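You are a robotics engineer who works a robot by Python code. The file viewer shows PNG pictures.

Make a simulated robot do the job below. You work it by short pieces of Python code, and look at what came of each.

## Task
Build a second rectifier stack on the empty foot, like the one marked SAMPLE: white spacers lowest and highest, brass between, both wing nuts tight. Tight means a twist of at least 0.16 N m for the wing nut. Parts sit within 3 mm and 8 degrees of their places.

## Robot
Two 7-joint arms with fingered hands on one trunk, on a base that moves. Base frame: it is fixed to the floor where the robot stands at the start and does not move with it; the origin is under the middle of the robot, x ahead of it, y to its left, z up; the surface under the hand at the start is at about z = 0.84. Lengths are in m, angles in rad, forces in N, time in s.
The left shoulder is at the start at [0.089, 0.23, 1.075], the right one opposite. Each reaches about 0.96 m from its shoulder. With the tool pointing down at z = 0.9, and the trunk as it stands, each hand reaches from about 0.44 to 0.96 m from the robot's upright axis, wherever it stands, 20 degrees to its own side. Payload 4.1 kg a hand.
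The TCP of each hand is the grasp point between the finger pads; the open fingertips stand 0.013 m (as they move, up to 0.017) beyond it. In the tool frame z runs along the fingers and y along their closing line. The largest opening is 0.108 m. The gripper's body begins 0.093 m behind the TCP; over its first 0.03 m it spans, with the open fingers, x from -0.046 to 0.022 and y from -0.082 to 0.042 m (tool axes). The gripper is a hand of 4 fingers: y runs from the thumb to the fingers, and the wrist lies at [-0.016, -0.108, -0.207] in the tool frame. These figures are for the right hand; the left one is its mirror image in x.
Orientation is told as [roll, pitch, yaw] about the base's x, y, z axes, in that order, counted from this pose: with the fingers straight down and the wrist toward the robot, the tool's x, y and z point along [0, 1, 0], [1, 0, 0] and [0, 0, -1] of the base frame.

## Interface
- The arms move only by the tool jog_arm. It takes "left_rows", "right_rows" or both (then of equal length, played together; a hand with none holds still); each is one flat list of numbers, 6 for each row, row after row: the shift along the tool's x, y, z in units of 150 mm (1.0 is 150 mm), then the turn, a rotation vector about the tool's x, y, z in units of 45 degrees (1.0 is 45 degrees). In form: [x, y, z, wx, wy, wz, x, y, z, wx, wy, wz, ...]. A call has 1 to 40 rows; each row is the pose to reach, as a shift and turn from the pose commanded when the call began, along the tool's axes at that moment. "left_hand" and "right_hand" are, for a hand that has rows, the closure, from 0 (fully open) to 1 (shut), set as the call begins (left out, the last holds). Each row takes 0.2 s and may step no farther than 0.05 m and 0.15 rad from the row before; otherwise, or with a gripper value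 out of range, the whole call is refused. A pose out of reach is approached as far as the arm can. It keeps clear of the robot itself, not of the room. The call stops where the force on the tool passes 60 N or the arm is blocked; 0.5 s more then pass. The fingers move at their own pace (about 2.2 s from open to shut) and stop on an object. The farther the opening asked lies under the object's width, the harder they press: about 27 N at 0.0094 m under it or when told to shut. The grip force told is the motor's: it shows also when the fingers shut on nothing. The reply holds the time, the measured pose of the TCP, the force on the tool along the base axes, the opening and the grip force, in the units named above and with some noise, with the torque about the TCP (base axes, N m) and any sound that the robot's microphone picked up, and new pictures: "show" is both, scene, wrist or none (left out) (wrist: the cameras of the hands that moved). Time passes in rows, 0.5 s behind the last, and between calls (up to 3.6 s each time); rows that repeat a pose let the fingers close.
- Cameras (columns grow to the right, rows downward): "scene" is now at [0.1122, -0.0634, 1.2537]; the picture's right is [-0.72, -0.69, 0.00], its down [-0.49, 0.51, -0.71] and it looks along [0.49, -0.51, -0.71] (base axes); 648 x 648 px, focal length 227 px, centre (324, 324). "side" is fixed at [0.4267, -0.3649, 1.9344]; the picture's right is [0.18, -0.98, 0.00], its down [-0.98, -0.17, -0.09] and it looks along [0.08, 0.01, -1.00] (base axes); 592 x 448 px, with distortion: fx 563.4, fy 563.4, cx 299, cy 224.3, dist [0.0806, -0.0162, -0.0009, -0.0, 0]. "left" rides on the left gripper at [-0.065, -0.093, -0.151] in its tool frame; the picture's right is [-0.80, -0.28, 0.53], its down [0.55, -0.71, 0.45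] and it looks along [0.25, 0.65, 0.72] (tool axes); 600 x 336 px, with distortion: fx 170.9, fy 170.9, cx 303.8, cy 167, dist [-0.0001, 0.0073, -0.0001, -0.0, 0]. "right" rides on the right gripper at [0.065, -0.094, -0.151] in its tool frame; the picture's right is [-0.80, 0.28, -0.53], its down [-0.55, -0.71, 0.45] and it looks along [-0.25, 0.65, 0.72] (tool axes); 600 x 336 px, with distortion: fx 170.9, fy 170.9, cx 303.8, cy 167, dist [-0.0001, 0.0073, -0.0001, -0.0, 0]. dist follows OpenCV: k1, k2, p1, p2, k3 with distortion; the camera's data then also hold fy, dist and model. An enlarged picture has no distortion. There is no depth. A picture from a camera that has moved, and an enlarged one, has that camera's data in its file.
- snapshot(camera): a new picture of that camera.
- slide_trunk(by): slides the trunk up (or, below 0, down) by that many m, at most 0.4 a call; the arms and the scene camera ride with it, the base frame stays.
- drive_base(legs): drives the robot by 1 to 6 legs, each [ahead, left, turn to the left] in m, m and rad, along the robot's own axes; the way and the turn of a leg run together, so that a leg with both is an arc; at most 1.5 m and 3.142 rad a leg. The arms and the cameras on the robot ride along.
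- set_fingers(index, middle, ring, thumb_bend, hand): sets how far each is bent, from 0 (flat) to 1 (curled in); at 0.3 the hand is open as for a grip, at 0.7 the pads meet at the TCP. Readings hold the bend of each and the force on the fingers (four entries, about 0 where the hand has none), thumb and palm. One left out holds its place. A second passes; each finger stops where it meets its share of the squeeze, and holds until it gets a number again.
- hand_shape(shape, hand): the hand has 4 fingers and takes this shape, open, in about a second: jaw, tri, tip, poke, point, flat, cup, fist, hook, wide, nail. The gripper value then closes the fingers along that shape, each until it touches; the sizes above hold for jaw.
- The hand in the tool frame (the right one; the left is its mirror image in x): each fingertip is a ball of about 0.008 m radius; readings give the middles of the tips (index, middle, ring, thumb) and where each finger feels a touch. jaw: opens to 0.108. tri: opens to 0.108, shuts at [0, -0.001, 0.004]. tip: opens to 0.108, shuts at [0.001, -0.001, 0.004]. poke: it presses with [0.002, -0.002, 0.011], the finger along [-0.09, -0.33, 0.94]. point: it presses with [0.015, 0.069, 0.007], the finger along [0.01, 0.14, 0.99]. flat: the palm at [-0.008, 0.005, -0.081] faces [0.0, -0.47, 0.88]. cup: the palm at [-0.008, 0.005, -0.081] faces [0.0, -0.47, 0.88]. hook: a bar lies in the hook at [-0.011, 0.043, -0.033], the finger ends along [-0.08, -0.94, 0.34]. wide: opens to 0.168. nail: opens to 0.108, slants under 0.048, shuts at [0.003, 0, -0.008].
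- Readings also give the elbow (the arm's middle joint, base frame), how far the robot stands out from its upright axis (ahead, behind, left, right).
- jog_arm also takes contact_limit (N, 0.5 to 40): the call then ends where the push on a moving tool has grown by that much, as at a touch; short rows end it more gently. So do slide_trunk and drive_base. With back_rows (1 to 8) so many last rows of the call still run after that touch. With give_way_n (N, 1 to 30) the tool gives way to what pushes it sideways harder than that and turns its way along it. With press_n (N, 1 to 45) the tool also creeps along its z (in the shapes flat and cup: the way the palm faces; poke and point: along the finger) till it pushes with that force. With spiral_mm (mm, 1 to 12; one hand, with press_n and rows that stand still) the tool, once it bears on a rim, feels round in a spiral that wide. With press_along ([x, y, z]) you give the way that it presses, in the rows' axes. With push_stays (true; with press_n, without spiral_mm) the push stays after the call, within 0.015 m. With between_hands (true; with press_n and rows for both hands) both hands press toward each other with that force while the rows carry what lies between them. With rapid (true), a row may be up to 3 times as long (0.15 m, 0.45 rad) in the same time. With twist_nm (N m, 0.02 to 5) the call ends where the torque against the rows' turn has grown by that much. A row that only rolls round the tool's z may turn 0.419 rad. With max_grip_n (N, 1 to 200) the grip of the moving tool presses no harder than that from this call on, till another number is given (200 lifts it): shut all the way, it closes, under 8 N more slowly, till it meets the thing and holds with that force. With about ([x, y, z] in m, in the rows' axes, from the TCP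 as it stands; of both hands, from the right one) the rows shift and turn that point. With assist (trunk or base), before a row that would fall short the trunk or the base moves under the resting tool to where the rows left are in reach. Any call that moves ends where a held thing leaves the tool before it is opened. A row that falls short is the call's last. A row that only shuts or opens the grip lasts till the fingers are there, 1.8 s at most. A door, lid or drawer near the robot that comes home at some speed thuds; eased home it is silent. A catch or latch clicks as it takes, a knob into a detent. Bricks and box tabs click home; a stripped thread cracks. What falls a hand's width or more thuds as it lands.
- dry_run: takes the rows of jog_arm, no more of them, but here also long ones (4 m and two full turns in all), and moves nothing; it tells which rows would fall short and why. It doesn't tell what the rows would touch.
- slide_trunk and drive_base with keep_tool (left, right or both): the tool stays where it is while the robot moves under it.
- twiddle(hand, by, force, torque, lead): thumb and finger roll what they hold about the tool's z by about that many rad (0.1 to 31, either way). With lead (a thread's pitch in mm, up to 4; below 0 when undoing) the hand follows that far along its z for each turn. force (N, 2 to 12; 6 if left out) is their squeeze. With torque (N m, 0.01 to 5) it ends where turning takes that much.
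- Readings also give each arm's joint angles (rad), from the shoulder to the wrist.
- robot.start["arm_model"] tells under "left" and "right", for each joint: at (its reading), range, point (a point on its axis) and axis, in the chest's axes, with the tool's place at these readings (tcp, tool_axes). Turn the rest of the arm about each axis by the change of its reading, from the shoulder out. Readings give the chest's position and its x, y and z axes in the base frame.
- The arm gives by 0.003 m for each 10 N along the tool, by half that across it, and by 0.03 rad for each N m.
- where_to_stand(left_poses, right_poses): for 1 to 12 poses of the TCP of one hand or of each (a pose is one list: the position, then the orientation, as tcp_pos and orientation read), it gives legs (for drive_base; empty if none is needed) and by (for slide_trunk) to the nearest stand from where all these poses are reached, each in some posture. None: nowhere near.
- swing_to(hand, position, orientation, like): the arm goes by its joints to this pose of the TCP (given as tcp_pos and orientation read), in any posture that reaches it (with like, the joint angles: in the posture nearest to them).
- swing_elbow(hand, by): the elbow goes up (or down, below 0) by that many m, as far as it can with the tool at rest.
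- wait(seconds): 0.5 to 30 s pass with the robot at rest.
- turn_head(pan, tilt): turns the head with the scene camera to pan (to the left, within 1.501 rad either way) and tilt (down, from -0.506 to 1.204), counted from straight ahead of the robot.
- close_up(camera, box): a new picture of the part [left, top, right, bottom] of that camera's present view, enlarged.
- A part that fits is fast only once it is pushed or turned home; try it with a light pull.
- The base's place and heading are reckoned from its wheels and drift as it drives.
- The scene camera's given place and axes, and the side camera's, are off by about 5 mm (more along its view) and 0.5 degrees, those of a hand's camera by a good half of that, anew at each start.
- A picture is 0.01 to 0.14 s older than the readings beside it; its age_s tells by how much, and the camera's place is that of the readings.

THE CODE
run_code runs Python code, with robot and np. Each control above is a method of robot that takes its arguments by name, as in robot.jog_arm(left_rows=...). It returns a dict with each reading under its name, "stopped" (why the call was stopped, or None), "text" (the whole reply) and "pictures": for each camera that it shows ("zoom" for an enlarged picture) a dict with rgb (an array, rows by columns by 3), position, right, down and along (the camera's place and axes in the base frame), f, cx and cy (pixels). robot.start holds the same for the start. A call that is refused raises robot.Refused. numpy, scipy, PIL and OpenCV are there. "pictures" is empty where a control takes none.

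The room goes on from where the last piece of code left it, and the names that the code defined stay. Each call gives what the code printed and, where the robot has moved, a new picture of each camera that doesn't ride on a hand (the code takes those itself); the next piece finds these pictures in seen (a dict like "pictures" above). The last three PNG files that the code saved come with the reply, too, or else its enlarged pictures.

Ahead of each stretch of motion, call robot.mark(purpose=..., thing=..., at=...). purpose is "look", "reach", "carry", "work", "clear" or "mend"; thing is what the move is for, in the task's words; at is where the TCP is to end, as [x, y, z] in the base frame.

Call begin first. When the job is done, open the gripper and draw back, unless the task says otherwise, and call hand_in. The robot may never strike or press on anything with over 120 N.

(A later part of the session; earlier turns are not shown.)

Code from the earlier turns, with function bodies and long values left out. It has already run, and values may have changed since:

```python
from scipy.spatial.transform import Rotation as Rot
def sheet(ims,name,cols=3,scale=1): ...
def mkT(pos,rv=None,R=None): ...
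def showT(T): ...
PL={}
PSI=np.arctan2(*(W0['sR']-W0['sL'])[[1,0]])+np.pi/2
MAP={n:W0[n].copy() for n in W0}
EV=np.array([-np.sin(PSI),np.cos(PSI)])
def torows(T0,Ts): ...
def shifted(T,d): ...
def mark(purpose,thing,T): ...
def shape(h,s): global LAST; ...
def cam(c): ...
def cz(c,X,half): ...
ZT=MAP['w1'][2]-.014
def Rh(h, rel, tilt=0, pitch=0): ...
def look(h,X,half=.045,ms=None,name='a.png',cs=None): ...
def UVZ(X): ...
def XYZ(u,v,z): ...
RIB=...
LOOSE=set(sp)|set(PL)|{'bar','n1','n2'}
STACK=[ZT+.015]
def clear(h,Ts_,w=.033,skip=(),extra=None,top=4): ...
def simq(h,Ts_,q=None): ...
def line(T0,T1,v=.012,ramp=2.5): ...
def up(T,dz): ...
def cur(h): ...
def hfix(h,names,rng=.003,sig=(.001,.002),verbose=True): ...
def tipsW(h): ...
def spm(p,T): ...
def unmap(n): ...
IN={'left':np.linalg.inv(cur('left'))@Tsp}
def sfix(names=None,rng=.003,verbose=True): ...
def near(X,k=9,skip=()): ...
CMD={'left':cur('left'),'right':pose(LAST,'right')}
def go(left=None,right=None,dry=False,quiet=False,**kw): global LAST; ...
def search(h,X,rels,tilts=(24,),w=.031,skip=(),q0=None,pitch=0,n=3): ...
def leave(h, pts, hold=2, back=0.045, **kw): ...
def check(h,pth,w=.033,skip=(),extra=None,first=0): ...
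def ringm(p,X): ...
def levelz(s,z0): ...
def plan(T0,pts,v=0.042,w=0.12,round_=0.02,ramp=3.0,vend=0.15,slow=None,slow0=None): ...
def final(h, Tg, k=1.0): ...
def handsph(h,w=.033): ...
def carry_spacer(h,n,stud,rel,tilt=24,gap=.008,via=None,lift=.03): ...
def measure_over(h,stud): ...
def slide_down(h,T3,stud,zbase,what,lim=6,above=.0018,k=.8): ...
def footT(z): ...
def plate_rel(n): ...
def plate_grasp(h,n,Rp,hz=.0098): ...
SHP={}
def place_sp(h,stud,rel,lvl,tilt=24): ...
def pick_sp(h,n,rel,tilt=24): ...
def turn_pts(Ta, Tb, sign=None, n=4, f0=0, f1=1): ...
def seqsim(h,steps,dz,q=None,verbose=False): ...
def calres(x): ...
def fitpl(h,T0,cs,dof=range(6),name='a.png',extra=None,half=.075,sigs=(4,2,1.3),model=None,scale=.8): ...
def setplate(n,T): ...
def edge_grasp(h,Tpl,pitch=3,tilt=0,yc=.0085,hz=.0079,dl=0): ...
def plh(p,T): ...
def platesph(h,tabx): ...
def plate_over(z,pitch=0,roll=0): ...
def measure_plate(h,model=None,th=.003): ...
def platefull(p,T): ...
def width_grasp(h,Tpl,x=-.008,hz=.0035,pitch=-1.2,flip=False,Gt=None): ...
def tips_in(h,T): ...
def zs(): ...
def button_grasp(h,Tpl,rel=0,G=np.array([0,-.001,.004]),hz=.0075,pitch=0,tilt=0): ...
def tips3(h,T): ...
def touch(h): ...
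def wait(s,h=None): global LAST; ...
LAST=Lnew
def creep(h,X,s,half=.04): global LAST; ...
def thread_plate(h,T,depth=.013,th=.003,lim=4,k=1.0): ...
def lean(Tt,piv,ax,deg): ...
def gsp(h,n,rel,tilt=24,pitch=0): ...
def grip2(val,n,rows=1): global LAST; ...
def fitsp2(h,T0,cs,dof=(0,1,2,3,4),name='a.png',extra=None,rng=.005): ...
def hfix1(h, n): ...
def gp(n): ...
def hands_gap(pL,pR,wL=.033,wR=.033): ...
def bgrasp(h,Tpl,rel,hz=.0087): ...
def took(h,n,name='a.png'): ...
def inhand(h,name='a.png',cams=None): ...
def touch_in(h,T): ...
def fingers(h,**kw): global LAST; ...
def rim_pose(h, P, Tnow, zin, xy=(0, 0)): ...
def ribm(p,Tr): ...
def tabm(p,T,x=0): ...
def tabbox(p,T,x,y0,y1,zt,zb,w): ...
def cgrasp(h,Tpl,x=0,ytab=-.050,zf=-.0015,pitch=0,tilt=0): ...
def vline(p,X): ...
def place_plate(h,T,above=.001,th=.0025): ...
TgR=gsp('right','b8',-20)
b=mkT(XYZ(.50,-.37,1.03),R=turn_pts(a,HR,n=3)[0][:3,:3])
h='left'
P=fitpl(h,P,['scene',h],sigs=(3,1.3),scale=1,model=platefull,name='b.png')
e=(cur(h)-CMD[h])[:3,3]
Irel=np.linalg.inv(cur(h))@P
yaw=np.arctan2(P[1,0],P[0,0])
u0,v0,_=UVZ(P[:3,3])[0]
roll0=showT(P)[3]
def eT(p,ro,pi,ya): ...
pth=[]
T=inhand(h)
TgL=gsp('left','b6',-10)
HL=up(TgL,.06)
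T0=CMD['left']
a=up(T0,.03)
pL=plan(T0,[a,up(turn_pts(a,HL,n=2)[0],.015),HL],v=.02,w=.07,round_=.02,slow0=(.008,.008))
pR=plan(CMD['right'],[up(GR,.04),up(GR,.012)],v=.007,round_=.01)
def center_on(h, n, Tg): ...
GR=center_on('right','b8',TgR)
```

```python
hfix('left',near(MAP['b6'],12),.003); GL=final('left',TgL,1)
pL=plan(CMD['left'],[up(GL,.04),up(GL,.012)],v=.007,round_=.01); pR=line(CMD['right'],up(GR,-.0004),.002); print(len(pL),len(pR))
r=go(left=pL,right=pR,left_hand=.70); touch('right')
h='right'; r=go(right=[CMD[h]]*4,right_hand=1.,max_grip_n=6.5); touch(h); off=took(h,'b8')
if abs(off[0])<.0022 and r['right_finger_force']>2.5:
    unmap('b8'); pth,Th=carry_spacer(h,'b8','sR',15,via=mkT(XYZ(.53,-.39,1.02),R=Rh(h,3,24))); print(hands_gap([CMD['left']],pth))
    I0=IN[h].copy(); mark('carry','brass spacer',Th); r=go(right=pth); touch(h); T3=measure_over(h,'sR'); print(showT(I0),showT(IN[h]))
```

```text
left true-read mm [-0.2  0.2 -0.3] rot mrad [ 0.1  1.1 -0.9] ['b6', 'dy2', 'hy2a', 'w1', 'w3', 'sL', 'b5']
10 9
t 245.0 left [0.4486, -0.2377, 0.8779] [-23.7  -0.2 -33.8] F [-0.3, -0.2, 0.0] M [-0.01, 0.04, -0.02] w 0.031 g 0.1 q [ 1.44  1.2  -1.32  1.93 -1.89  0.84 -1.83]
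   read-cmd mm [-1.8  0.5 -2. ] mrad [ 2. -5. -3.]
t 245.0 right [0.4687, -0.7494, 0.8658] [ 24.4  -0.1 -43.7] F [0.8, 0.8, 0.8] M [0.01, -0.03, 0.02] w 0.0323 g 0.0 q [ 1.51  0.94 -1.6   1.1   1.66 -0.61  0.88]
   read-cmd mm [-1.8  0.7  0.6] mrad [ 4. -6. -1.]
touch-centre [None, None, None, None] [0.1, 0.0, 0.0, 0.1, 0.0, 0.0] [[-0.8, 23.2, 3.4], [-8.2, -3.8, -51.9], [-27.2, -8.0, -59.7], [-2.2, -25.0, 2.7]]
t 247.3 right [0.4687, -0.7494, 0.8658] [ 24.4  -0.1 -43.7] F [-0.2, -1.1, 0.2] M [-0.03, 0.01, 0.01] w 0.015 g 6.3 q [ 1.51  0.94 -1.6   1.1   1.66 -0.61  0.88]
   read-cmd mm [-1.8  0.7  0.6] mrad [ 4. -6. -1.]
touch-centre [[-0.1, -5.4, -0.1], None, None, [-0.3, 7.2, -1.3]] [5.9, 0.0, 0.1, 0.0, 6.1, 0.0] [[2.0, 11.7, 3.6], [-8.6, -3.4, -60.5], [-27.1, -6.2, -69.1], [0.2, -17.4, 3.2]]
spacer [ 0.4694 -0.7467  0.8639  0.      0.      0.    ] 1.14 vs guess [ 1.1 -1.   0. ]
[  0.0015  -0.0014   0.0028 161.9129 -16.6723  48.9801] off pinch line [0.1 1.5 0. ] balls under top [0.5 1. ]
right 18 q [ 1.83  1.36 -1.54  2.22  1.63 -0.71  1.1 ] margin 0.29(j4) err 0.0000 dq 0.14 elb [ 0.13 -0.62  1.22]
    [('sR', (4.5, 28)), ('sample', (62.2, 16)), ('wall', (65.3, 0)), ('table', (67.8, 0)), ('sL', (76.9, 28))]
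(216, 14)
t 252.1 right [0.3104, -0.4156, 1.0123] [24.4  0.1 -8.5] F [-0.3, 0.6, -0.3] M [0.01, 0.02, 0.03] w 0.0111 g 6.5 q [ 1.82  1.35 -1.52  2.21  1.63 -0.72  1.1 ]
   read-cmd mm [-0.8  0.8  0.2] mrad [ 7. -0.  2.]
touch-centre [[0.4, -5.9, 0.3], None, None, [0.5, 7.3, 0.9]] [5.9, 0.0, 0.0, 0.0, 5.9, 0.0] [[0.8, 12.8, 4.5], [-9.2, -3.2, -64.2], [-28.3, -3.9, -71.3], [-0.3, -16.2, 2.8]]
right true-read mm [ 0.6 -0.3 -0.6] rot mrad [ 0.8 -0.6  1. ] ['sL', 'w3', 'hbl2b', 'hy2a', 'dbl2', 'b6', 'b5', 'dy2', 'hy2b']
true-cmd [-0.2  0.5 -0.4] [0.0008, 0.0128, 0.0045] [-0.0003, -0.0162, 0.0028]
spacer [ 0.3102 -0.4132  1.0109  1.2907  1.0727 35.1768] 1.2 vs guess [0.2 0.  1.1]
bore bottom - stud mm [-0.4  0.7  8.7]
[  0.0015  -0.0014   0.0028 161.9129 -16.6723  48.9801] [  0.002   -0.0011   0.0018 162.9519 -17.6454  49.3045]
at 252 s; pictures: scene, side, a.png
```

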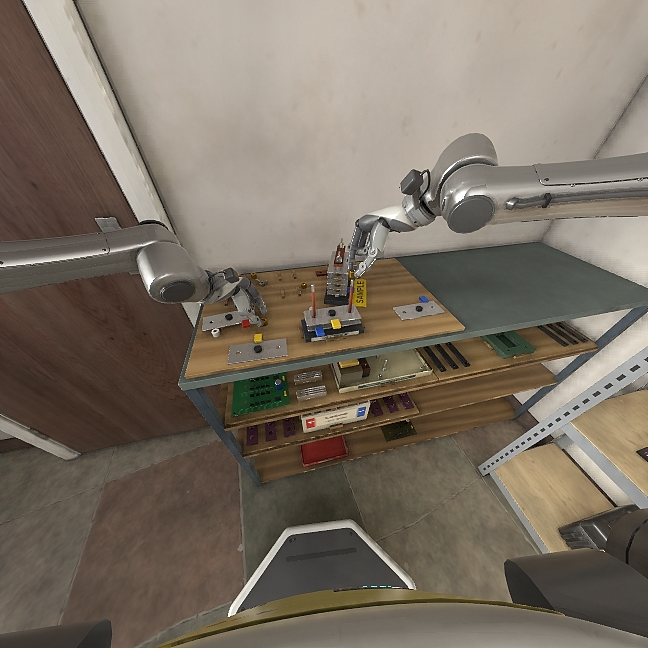

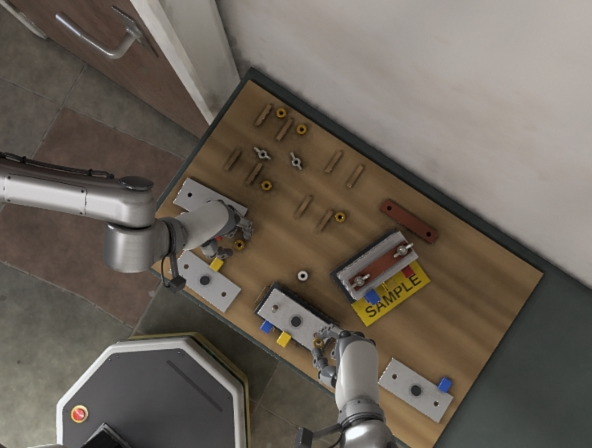

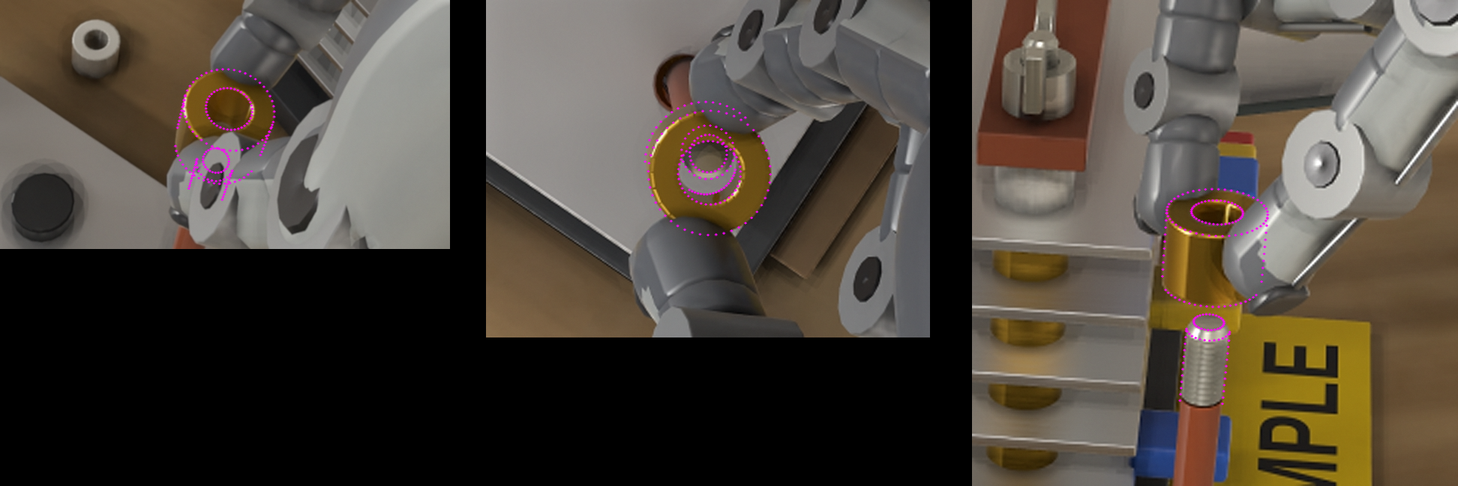

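```python
r,pth=slide_down(h,T3,'sR',STACK[-1],'brass spacer',above=.003); touch(h)
look(h,np.r_[MAP['sR'][:2],STACK[-1]+.012],.04)
for hh,rels in(('right',(-45,-20,0,20,45,70,95)),('left',(-45,-25,-10,15,40,65))):
  for n in('b4','b5','b2','b1','w3','w1'):
    out=[]
    for rel in rels:
        Tg=gsp(hh,n,rel); c=[x for x in clear(hh,[Tg,up(Tg,.03),up(Tg,.1)],.033,[n,'red','b6'],top=3) if x[0]!='table'][0]
        s=simq(hh,plan(up(CMD[hh],.14),turn_pts(up(CMD[hh],.14),up(Tg,.16),n=3)+[Tg]))[1].split(); m=float(s[s.index('margin')+1][:-4]); er=float(s[s.index('err')+1])
        out.append('%d:%s%.0f%s'%(rel,c[0][:4],c[1][0],'' if er<.001 and m>.1 else '!'))
    print(hh,n,' '.join(out))
```

```text
t 256.8 right [0.3114, -0.4153, 0.9139] [24.4  0.1 -8.5] F [-0.8, -0.1, 0.4] M [-0.01, -0.04, -0.01] w 0.0117 g 6.4 q [ 1.61  1.31 -1.6   2.26  1.25 -0.6   1.27]
   read-cmd mm [-0.1  1.6 -1.7] mrad [ 7. -0.  2.]
touch-centre [[-0.2, -5.9, 0.6], None, None, [0.3, 6.3, 0.2]] [5.8, 0.0, 0.0, 0.1, 5.7, 0.1] [[0.8, 12.8, 4.5], [-9.2, -3.2, -64.2], [-28.3, -3.9, -71.3], [-0.3, -16.2, 2.8]]
right b4 -45:ribs6 -20:ribs16 0:n118 20:n18 45:ribs4 70:ribs-1! 95:ribs-2!
right b5 -45:ribs-5 -20:samp-12 0:samp-22 20:samp-22 45:samp-15 70:ribs-0! 95:wall-17!
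right b2 -45:ribs1! -20:n29 0:wall2! 20:wall-5! 45:wall-24! 70:wall-55! 95:wall-117!
right b1 -45:ribs-2! -20:wall4! 0:wall-3! 20:wall-9! 45:wall-29! 70:wall-60! 95:wall-121!
right w3 -45:stac-8 -20:stac-10 0:sR-10 20:samp-19 45:samp-30 70:samp-22 95:samp-2
right w1 -45:ribs-5! -20:ribs-3 0:ribs4 20:ribs13 45:ribs22 70:ribs17 95:ribs7
left b4 -45:ribs2! -25:ribs10 -10:n114 15:n15 40:ribs4 65:ribs-1
left b5 -45:ribs-5! -25:ribs-2 -10:ribs3 15:ribs13 40:ribs11 65:ribs2
left b2 -45:door-54! -25:door-36! -10:wall-0 15:wall6 40:ribs6 65:ribs-4
left b1 -45:door-103! -25:door-55! -10:door-28! 15:wall2 40:ribs-4 65:ribs-5
left w3 -45:samp10 -25:foot7 -10:stac-2 15:stac-9 40:sL-13 65:sL-17
left w1 -45:ribs-5! -25:ribs-5 -10:ribs0 15:ribs11 40:ribs20 65:ribs21
at 257 s; pictures: scene, side, a.png
```

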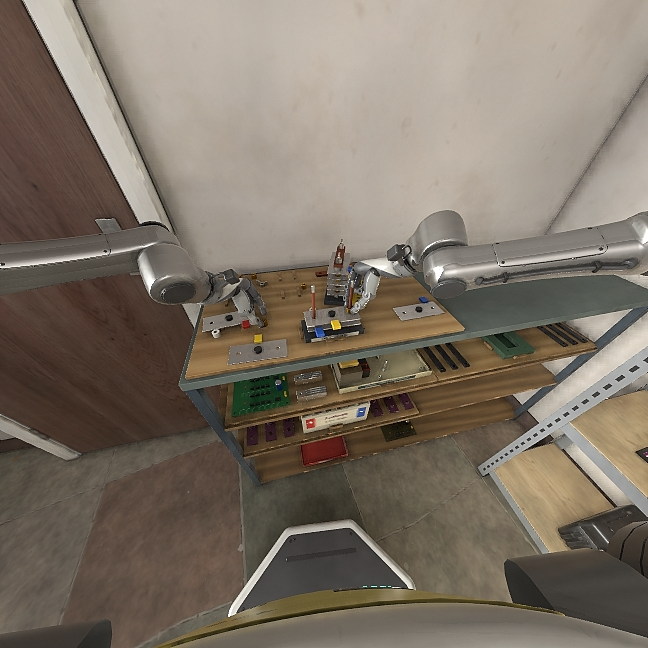

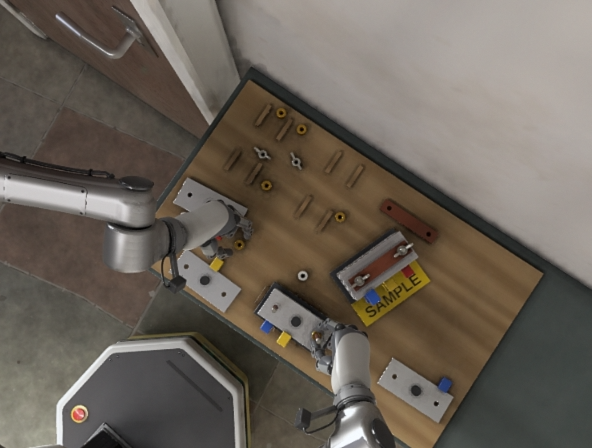

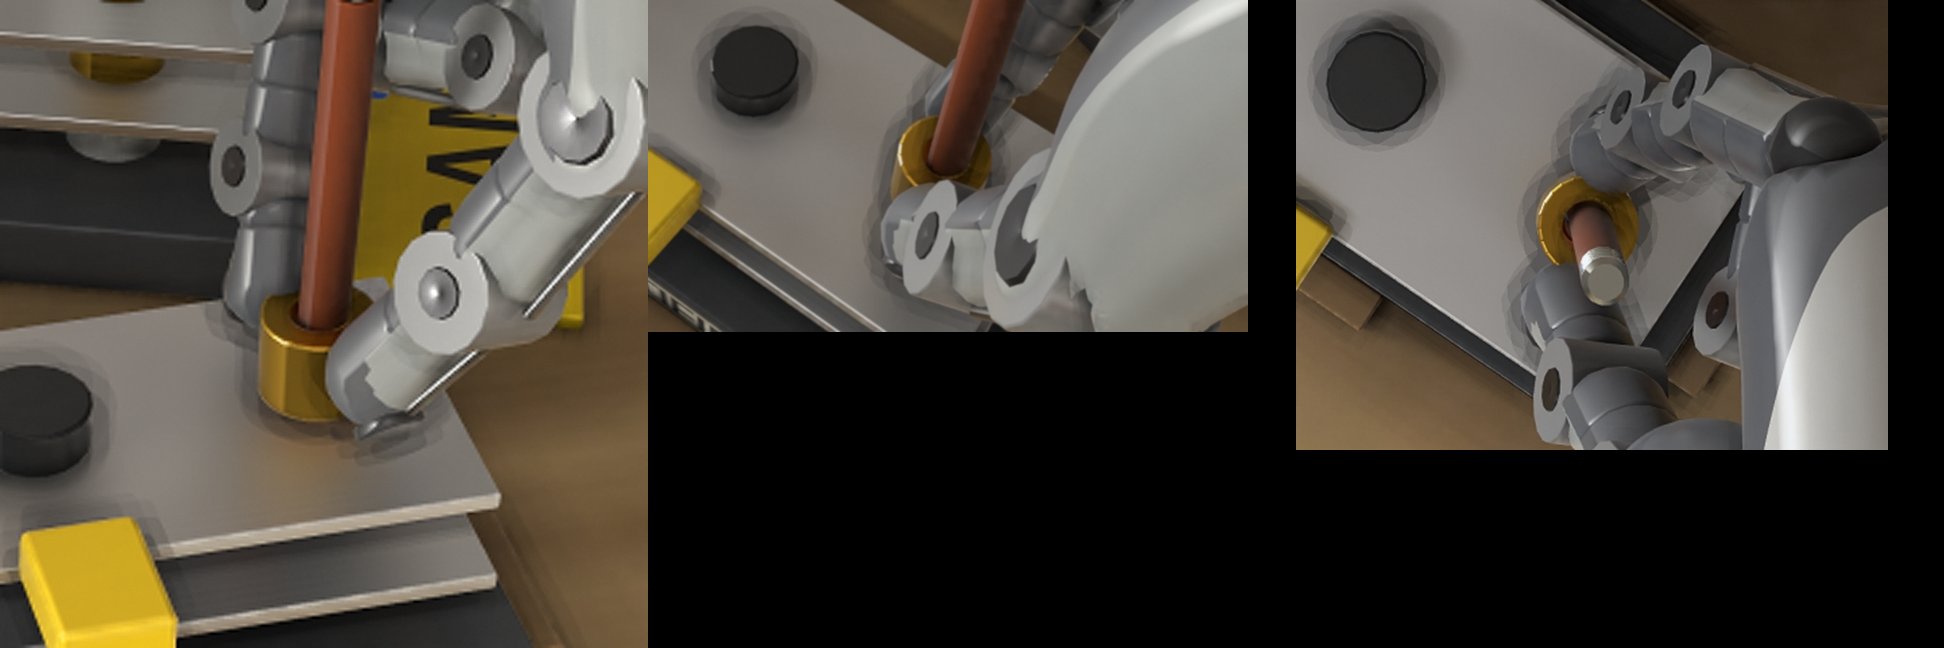

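```python
import inspect
names=['leave','go','plan','hfix','center_on','took','carry_spacer','measure_over','slide_down','gsp','cgrasp','check','clear','mark','look','sheet','cz','sfix','place_plate','thread_plate','measure_plate','inhand','fitpl','touch','grip','turn_pts','hands_gap','simq','search','final']
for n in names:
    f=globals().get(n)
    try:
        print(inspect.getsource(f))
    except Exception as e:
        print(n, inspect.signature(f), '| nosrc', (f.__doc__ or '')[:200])
```

```text
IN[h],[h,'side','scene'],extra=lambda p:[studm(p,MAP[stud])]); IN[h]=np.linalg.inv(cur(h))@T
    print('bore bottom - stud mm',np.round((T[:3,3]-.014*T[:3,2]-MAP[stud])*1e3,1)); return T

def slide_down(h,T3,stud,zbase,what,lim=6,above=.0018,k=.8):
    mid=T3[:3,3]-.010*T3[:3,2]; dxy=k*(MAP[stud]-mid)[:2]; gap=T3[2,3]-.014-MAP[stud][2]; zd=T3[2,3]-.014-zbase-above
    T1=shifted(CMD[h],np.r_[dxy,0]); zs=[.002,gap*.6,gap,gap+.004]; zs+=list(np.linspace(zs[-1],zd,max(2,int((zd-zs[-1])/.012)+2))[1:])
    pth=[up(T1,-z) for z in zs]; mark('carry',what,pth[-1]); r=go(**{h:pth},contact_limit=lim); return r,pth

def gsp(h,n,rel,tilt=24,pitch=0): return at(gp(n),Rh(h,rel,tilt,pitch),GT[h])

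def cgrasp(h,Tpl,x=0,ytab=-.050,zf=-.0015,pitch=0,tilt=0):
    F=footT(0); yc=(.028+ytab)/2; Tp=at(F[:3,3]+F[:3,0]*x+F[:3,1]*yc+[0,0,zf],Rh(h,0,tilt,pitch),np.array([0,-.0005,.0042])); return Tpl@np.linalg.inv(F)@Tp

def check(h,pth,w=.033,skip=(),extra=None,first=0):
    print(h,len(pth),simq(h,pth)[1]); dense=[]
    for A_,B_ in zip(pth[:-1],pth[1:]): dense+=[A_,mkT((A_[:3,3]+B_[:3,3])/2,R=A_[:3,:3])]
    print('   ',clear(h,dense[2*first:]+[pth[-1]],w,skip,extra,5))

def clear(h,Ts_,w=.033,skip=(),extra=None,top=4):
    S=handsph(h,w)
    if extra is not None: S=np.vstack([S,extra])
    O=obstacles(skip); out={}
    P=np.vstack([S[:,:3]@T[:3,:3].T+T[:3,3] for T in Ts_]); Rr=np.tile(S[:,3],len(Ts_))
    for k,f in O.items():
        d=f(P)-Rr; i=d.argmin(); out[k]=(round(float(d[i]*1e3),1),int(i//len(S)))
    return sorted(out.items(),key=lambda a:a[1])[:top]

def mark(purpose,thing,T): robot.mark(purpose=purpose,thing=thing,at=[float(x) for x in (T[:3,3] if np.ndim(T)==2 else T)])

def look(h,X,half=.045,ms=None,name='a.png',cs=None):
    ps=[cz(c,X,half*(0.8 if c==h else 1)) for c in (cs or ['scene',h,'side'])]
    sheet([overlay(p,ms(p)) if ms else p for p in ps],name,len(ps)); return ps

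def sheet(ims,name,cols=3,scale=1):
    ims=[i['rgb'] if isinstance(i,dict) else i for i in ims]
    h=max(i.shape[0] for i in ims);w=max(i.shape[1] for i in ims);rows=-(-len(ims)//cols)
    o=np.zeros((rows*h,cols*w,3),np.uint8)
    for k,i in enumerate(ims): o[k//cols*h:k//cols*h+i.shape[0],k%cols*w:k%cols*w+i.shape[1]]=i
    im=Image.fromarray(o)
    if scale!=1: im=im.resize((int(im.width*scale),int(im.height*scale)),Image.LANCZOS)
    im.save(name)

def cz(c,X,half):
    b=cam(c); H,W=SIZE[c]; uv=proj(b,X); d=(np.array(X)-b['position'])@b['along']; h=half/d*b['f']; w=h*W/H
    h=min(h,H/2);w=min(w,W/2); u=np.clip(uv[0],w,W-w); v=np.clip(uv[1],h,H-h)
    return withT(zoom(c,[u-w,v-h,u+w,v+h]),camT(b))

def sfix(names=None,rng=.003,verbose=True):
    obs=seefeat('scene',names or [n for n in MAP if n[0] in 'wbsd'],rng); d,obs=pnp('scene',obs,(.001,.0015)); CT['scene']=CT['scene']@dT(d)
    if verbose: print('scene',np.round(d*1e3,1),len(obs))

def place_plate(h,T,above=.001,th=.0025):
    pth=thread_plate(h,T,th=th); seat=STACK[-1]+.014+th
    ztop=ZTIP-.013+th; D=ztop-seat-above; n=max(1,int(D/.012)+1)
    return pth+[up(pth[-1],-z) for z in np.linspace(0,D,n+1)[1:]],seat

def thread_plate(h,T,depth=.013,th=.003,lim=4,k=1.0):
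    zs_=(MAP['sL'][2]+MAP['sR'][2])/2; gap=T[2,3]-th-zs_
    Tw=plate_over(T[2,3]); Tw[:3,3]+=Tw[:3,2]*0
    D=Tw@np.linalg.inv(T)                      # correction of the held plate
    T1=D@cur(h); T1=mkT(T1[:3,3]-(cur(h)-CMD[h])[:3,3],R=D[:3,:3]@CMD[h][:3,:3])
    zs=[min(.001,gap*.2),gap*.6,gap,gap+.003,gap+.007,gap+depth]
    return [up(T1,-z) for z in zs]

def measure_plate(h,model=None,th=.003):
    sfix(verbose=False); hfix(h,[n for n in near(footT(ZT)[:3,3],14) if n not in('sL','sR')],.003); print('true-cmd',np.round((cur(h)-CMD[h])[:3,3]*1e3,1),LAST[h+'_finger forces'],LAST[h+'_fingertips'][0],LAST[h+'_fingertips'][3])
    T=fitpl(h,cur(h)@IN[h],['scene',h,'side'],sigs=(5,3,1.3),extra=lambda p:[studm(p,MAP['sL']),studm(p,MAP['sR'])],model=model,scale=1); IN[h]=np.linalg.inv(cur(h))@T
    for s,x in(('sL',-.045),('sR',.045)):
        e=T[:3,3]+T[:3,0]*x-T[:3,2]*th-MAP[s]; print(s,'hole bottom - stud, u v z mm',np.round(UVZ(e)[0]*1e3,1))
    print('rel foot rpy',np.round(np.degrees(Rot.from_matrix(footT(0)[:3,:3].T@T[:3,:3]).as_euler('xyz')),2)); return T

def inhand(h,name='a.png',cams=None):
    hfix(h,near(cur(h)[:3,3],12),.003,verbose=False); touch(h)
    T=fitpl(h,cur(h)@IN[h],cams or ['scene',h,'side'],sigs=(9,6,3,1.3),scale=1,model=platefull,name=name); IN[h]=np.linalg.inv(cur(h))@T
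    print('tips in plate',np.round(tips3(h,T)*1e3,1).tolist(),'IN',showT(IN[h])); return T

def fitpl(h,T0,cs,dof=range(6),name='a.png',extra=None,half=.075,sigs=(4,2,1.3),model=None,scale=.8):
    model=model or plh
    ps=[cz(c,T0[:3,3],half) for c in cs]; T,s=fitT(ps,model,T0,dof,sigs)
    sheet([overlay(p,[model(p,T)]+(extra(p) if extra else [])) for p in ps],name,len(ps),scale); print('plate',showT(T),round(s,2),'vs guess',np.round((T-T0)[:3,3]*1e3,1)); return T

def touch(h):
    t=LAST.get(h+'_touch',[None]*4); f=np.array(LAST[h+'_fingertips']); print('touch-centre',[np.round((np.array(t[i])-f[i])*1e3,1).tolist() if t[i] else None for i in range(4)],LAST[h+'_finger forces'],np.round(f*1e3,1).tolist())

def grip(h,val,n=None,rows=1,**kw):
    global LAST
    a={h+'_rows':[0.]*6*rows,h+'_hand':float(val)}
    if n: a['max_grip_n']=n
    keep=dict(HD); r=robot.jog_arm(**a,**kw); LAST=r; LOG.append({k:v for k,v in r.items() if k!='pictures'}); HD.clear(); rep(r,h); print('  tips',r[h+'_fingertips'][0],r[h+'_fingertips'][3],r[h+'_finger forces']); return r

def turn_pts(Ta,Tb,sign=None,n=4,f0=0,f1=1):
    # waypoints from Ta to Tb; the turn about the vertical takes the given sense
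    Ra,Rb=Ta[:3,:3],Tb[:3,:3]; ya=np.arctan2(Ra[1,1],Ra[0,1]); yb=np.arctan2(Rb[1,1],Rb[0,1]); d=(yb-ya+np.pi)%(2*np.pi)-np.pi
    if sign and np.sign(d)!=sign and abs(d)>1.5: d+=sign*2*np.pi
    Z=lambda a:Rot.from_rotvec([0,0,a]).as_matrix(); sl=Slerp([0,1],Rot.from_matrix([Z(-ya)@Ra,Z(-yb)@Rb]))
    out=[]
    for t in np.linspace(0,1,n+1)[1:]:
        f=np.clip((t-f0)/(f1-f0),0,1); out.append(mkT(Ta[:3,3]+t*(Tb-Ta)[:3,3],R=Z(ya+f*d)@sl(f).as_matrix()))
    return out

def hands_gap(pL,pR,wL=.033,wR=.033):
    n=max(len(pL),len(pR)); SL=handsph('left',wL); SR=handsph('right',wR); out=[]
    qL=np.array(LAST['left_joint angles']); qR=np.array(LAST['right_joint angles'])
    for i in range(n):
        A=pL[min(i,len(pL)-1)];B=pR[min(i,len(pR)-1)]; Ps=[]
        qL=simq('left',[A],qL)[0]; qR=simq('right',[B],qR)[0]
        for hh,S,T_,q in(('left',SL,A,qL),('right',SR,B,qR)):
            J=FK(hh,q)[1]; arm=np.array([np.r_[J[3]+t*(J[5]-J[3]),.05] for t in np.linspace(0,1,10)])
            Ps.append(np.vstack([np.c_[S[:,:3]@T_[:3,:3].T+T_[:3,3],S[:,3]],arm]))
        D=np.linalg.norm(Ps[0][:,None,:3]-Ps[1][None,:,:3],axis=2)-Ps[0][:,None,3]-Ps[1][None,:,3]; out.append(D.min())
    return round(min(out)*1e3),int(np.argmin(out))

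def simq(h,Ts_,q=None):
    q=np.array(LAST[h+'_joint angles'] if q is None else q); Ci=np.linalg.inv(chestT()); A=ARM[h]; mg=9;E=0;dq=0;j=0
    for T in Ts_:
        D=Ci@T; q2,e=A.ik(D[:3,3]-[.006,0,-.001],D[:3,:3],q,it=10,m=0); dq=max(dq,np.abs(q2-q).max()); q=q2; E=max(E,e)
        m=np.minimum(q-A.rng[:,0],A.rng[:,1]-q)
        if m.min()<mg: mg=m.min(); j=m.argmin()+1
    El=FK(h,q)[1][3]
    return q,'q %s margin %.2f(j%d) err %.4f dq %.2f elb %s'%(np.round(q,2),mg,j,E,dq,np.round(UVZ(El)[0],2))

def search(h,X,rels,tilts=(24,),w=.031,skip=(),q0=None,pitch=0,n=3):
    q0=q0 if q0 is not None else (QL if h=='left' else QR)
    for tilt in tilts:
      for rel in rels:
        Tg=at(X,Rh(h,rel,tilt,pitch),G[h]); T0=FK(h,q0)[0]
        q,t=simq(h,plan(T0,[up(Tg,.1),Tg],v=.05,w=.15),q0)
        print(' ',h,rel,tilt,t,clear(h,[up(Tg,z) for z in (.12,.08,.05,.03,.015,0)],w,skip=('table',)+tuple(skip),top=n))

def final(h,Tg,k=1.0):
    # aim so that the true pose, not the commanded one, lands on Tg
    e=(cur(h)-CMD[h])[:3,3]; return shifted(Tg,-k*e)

at 257 s; pictures: none, as the robot has not moved
```

```python
p=cam('side'); q=cam('scene')
print(list(MAP.keys())); print({k:showT(v) for k,v in PL.items()})
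a=cz('side',XYZ([.6,-.2,.85]) if True else None,.33); b=cz('scene',XYZ([.58,-.1,.87]),.25)
sheet([a],'a.png',1); sheet([b],'b.png',1)
print(a['rgb'].shape,b['rgb'].shape)
print(RIB)
```

```text
['w1', 'w3', 'b1', 'b2', 'b4', 'b5', 'b6', 'sL', 'sR', 'sS', 'hy2a', 'hy2b', 'dy2', 'hbl2a', 'hbl2b', 'dbl2', 'hreda', 'hredb', 'dred']
{'red': array([   0.5131,   -0.1711,    0.8606,    0.1894,    0.1671, -108.3248]), 'y1': array([  0.5205,  -0.3498,   0.8609,   0.1587,  -0.0321, -17.7532]), 'y2': array([ 0.3687, -0.1866,  0.8527,  0.    ,  0.    , 64.2959]), 'bl1': array([   0.2966,   -0.6336,    0.8587,    3.1351,   -3.7385, -153.6853]), 'bl2': array([ 0.2401, -0.6148,  0.8525,  0.    ,  0.    , 67.8813])}
Traceback (most recent call last):
  File "code165", line 3, in <module>
    a=cz('side',XYZ([.6,-.2,.85]) if True else None,.33); b=cz('scene',XYZ([.58,-.1,.87]),.25)
                ~~~^^^^^^^^^^^^^^
TypeError: XYZ() missing 2 required positional arguments: 'v' and 'z'
at 257 s; pictures: none, as the robot has not moved
```

```python
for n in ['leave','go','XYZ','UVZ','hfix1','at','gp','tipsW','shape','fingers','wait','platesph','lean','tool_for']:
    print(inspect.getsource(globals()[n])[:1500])
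a=cz('side',XYZ(.6,-.2,.85),.33); b=cz('scene',XYZ(.58,-.1,.87),.25)
sheet([a],'a.png',1); sheet([b],'b.png',1)
print(a['rgb'].shape,b['rgb'].shape)
print(RIB)
```

```text
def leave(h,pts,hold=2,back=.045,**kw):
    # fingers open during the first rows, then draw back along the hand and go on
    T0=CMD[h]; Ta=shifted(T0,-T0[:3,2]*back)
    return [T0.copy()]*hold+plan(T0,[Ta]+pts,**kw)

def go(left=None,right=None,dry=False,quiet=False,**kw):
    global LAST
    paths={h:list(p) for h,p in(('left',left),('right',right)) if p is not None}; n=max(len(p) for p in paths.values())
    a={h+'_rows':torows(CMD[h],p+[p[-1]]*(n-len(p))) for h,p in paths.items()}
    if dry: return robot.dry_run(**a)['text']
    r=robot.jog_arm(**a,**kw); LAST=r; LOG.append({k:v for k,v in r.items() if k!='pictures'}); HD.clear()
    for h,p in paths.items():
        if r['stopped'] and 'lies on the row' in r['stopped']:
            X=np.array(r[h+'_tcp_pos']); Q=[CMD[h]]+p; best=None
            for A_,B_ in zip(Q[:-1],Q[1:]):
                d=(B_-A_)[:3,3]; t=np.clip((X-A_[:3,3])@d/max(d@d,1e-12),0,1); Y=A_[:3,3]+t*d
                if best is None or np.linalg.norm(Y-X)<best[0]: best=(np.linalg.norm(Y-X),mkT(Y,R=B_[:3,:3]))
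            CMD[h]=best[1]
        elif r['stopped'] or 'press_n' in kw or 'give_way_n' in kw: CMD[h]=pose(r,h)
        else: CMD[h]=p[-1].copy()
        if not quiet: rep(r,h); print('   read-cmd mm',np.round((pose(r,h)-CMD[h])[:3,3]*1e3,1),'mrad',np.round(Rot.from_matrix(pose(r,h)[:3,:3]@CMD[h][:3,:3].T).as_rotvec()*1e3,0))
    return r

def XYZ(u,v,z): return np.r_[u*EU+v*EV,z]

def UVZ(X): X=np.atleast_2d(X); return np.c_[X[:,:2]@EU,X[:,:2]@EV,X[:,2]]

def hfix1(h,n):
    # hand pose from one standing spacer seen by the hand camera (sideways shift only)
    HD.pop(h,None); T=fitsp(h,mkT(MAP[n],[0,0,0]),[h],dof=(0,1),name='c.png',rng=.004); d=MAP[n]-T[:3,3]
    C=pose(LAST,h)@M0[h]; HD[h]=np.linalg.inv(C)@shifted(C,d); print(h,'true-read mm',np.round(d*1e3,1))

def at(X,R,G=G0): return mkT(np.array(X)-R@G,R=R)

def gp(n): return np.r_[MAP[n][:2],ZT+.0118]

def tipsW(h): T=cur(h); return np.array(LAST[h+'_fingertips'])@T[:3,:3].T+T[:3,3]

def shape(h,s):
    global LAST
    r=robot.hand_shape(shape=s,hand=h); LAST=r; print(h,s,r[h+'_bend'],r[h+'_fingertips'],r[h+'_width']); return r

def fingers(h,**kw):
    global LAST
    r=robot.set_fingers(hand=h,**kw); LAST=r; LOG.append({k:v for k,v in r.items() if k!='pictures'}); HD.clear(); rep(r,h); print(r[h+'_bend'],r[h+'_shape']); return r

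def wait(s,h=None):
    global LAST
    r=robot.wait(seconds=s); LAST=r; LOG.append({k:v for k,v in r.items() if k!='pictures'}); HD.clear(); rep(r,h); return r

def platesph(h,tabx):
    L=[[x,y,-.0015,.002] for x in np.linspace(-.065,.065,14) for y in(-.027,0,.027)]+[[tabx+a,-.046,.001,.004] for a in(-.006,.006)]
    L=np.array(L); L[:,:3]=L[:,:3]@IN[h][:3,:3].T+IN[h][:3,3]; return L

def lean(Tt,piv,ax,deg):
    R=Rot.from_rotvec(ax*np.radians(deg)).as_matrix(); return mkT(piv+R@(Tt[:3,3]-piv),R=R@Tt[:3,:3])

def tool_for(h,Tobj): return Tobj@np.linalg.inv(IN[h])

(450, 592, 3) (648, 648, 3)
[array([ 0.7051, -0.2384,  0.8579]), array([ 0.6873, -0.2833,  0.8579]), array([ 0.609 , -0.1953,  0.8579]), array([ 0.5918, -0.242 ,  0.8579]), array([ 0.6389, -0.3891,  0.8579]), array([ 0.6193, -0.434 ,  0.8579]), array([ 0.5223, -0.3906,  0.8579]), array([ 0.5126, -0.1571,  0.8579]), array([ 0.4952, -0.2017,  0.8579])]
at 257 s; pictures: a.png, b.png
```

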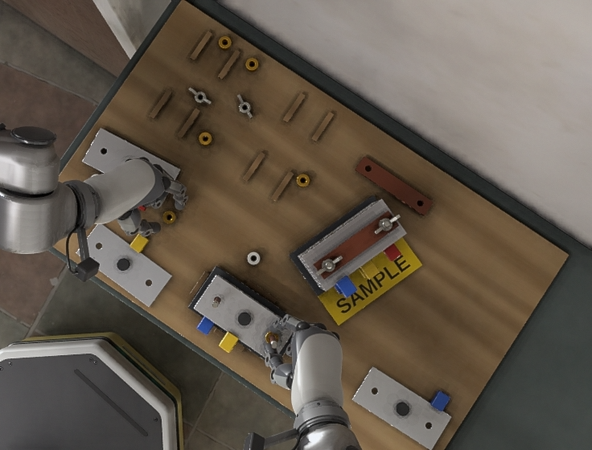

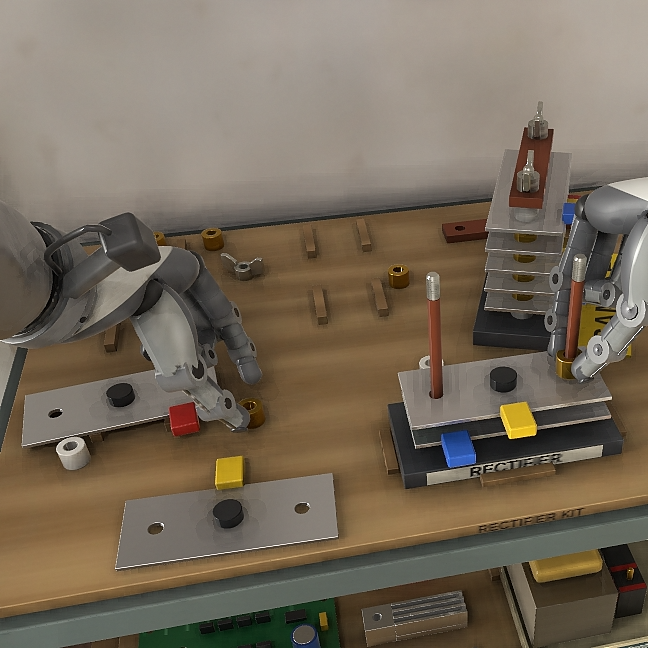

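```python
print(np.degrees(PSI), showT(footT(0)), UVZ(footT(0)[:3,3]), UVZ(CMD['right'][:3,3]))
Tp=mkT(XYZ(.43,-.40,1.03),R=Rh('right',0,24))
T0=CMD['right']; Ta=shifted(T0,-T0[:3,2]*.045)
pth=leave('right',[shifted(Ta,-T0[:3,2]*.04+np.r_[-.01*EV,0]),Tp],hold=2,v=.04,slow0=(.015,.015))
check('right',pth,w=.033,first=1)
mark('clear','brass spacer',Tp)
r=go(right=pth,right_hand=.70)
sfix(); look('right',MAP['sR']-[0,0,.08],.06,cs=['scene','side'])
```

```text
-23.630899299268645 [   0.3283   -0.3725    0.        0.        0.     -113.6309] [[ 0.4501 -0.2097  0.    ]] [[ 0.4525 -0.2571  0.9156]]
right 11 q [ 1.82  1.66 -1.55  2.24  1.69 -0.79  1.05] margin 0.24(j4) err 0.0000 dq 0.17 elb [ 0.02 -0.67  1.21]
    [('stack', (2.1, 0)), ('sR', (10.9, 0)), ('sample', (37.4, 3)), ('foot', (38.3, 0)), ('table', (53.3, 0))]
t 260.5 right [0.2319, -0.5397, 1.0306] [ 24.   -0.1 -23.7] F [0.5, 0.4, -0.3] M [0.05, -0.02, 0.01] w 0.0315 g 0.1 q [ 1.8   1.66 -1.52  2.23  1.69 -0.81  1.04]
   read-cmd mm [-1.7 -0.9  0.6] mrad [-1. -2. -2.]
scene [ 0.5  0.6  0.2  0.2 -0.3  0.3] 8
at 260 s; pictures: scene, side, a.png
```

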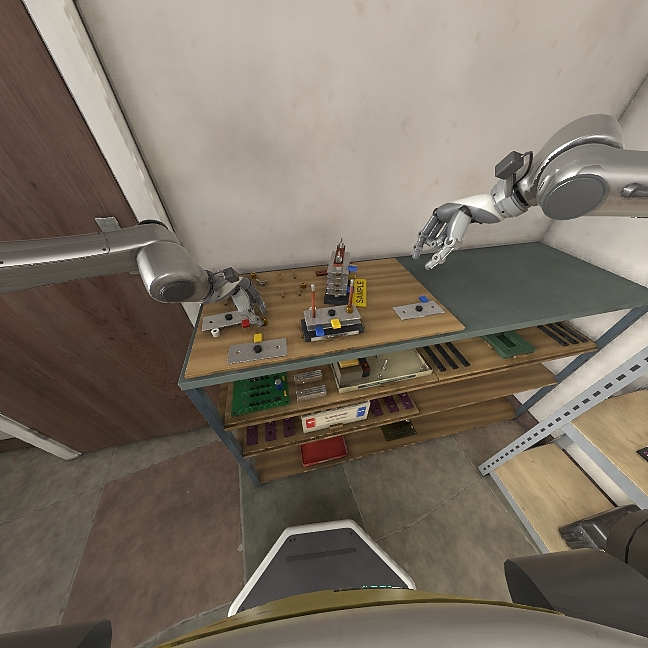

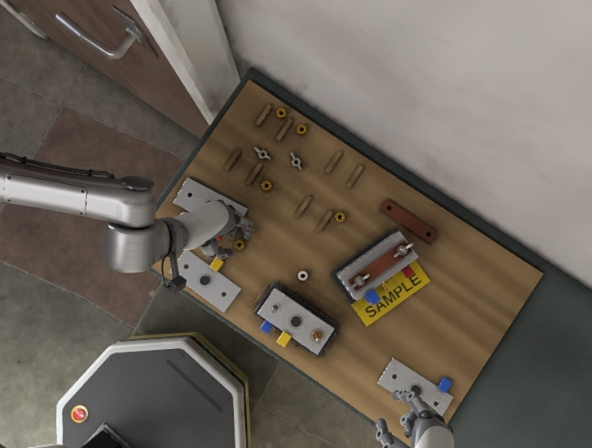

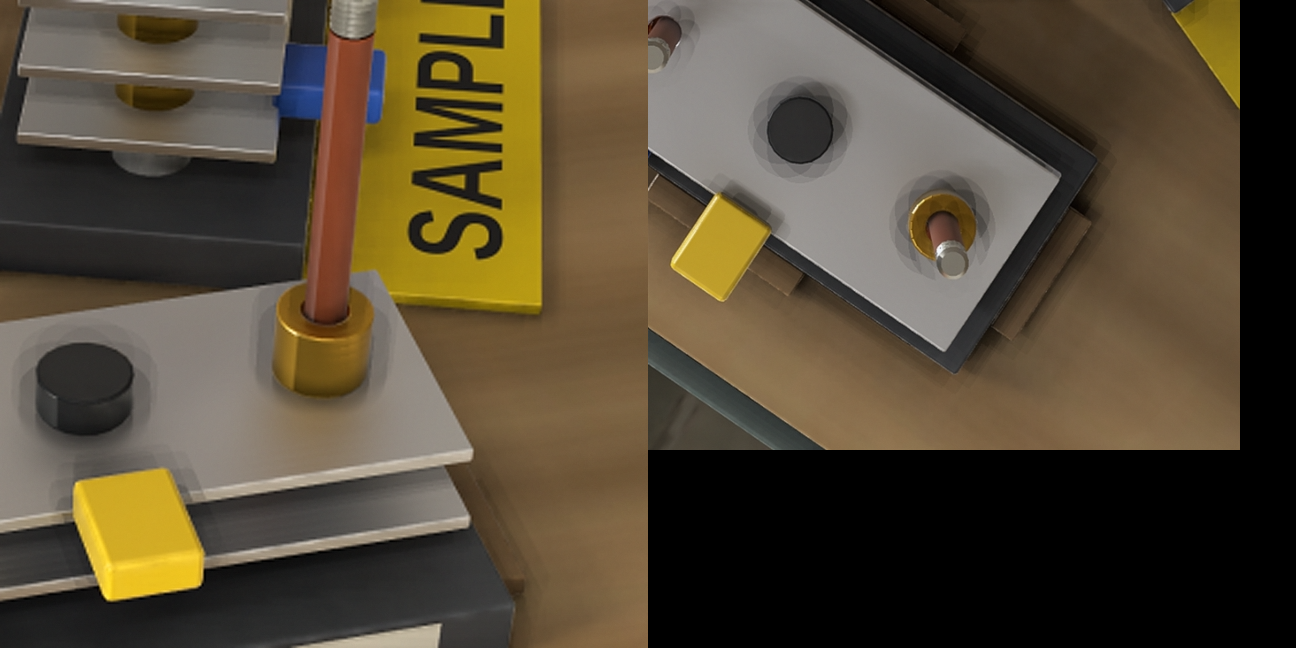

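```python
h='left'; n='b6'
hfix(h,near(MAP[n],10),.003); e=(cur(h)-CMD[h])[:3,3]; print('true-cmd (hfix)',np.round(e*1e3,1)); zt=tipsW(h)[[0,3],2]-ZT; print('ball z',np.round(zt*1e3,1))
Tg=center_on(h,n,TgL); print('true-cmd (1)',np.round((cur(h)-CMD[h])[:3,3]*1e3,1)); Tg[2,3]=TgL[2,3]-e[2]
print(np.round((Tg-CMD[h])[:3,3]*1e3,1), LAST['left_fingertips'])
print('ball z at target', np.round((zt+(Tg-CMD[h])[2,3])*1e3,1))
```

```text
left true-read mm [ 1.5 -0.   0.3] rot mrad [-0.5 -0.3 -0.2] ['b6', 'dy2', 'hy2a', 'w1', 'w3']
true-cmd (hfix) [-1.9  0.5 -2.5]
ball z [22.8 23.9]
spacer [ 0.4453 -0.239   0.864   0.      0.      0.    ] 1.45 vs guess [-1.7  0.1  0. ]
left true-read mm [ 1.7 -0.1  0. ]
true-cmd (1) [-1.7  0.4 -2.8]
[ -0.2  -0.1 -12.1] [[-0.0001, 0.024, 0.0052], [0.0097, -0.0041, -0.0517], [0.0268, -0.0081, -0.0604], [0.0019, -0.0236, 0.003]]
ball z at target [10.7 11.8]
at 260 s; pictures: c.png
```

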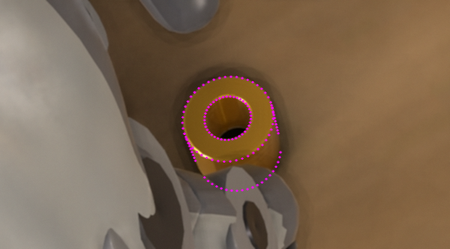

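```python
Tg2=up(Tg,-.0006); mark('reach','brass spacer',Tg2)
r=go(left=[up(Tg2,.007),up(Tg2,.003),up(Tg2,.001),Tg2],contact_limit=2.0); print(r['stopped'],r['left_finger forces'])
r=go(left=[CMD[h]]*4,left_hand=1,max_grip_n=6.5); touch(h)
off=took(h,n)
if abs(off[0])<.0022:
    unmap(n); pth,Th=carry_spacer(h,n,'sL',-10)
```

```text
t 261.5 left [0.4478, -0.2384, 0.8658] [-23.7  -0.2 -33.8] F [-0.5, 0.7, 0.0] M [-0.01, 0.0, -0.02] w 0.0313 g 0.1 q [ 1.42  1.19 -1.33  1.93 -1.92  0.83 -1.82]
   read-cmd mm [-2.4 -0.1 -1.4] mrad [ 2. -5. -3.]
None [0.0, 0.1, 0.0, 0.0, 0.1, 0.0]
t 263.4 left [0.4483, -0.238, 0.8653] [-23.7  -0.2 -33.8] F [0.8, -0.5, 1.4] M [-0.02, -0.02, -0.02] w 0.0155 g 6.6 q [ 1.42  1.19 -1.33  1.93 -1.92  0.82 -1.82]
   read-cmd mm [-1.9  0.3 -1.9] mrad [ 2. -5. -3.]
touch-centre [[0.3, -5.1, -0.6], None, None, [1.6, 7.5, -0.6]] [5.4, 0.0, 0.0, 0.0, 5.5, 0.0] [[-1.2, 12.2, 4.5], [8.6, -2.9, -58.0], [27.1, -7.1, -66.6], [-0.1, -17.5, 3.1]]
spacer [ 0.4467 -0.2393  0.8639  0.      0.      0.    ] 1.3 vs guess [ 1.8 -1.   0. ]
[  -0.0013   -0.0006    0.0021 -159.8579   12.7988   58.4417] off pinch line [ 0.1  2.  -0. ] balls under top [2.2 1.4]
left 13 q [ 1.77  0.96 -1.25  1.9  -1.76  1.12 -1.6 ] margin 0.58(j4) err 0.0000 dq 0.07 elb [0.35 0.29 1.2 ]
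    [('sL', (4.5, 18)), ('red', (73.5, 0)), ('table', (75.3, 0)), ('sR', (76.8, 18)), ('y2', (78.6, 0))]
at 263 s; pictures: scene, side, a.png
```

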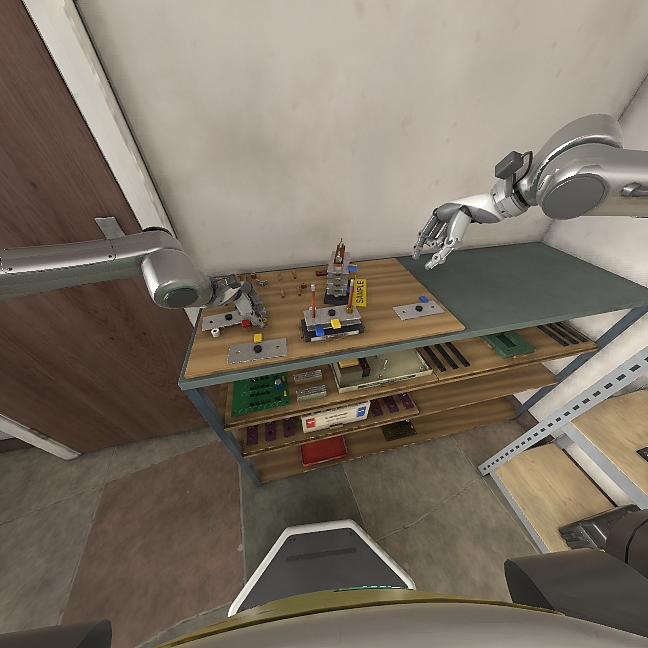

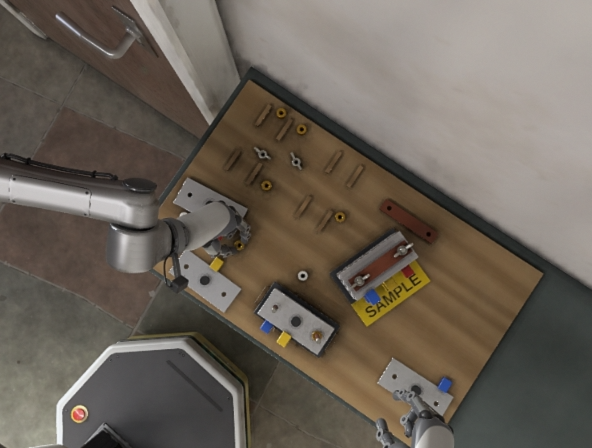

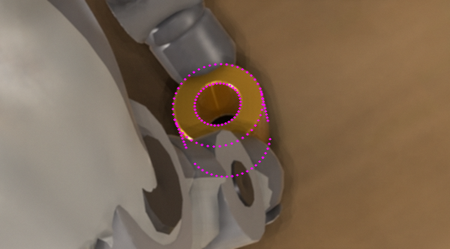

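```python
mark('carry','brass spacer',Th); r=go(left=pth); touch(h); T3=measure_over(h,'sL')
```

```text
t 266.9 left [0.3455, -0.3297, 1.0091] [-23.7  -0.2 -33.8] F [-0.1, -0.1, 0.4] M [-0.03, -0.02, 0.01] w 0.0129 g 6.1 q [ 1.77  0.96 -1.26  1.9  -1.77  1.12 -1.6 ]
   read-cmd mm [-2.5  0.3 -2.5] mrad [ 2. -5. -3.]
touch-centre [[0.2, -5.2, -0.1], None, None, [0.5, 5.4, -0.8]] [5.2, 0.0, 0.0, 0.0, 5.1, 0.0] [[-0.8, 12.1, 5.4], [8.6, -3.4, -62.7], [27.5, -4.4, -70.7], [0.6, -15.4, 3.0]]
left true-read mm [-0.6 -0.9 -0.5] rot mrad [-1.3 -0.3  0.4] ['sR', 'sS', 'hy2a', 'dy2', 'w1', 'hbl2b']
true-cmd [-3.  -0.7 -3. ] [-0.0008, 0.0121, 0.0054] [0.0006, -0.0154, 0.003]
spacer [ 0.3431 -0.3318  1.0079  0.8715  1.3338  0.0154] 1.04 vs guess [-0.2  0.2  0.7]
bore bottom - stud mm [-3.5 -0.3  5.7]
at 267 s; pictures: scene, side, a.png
```

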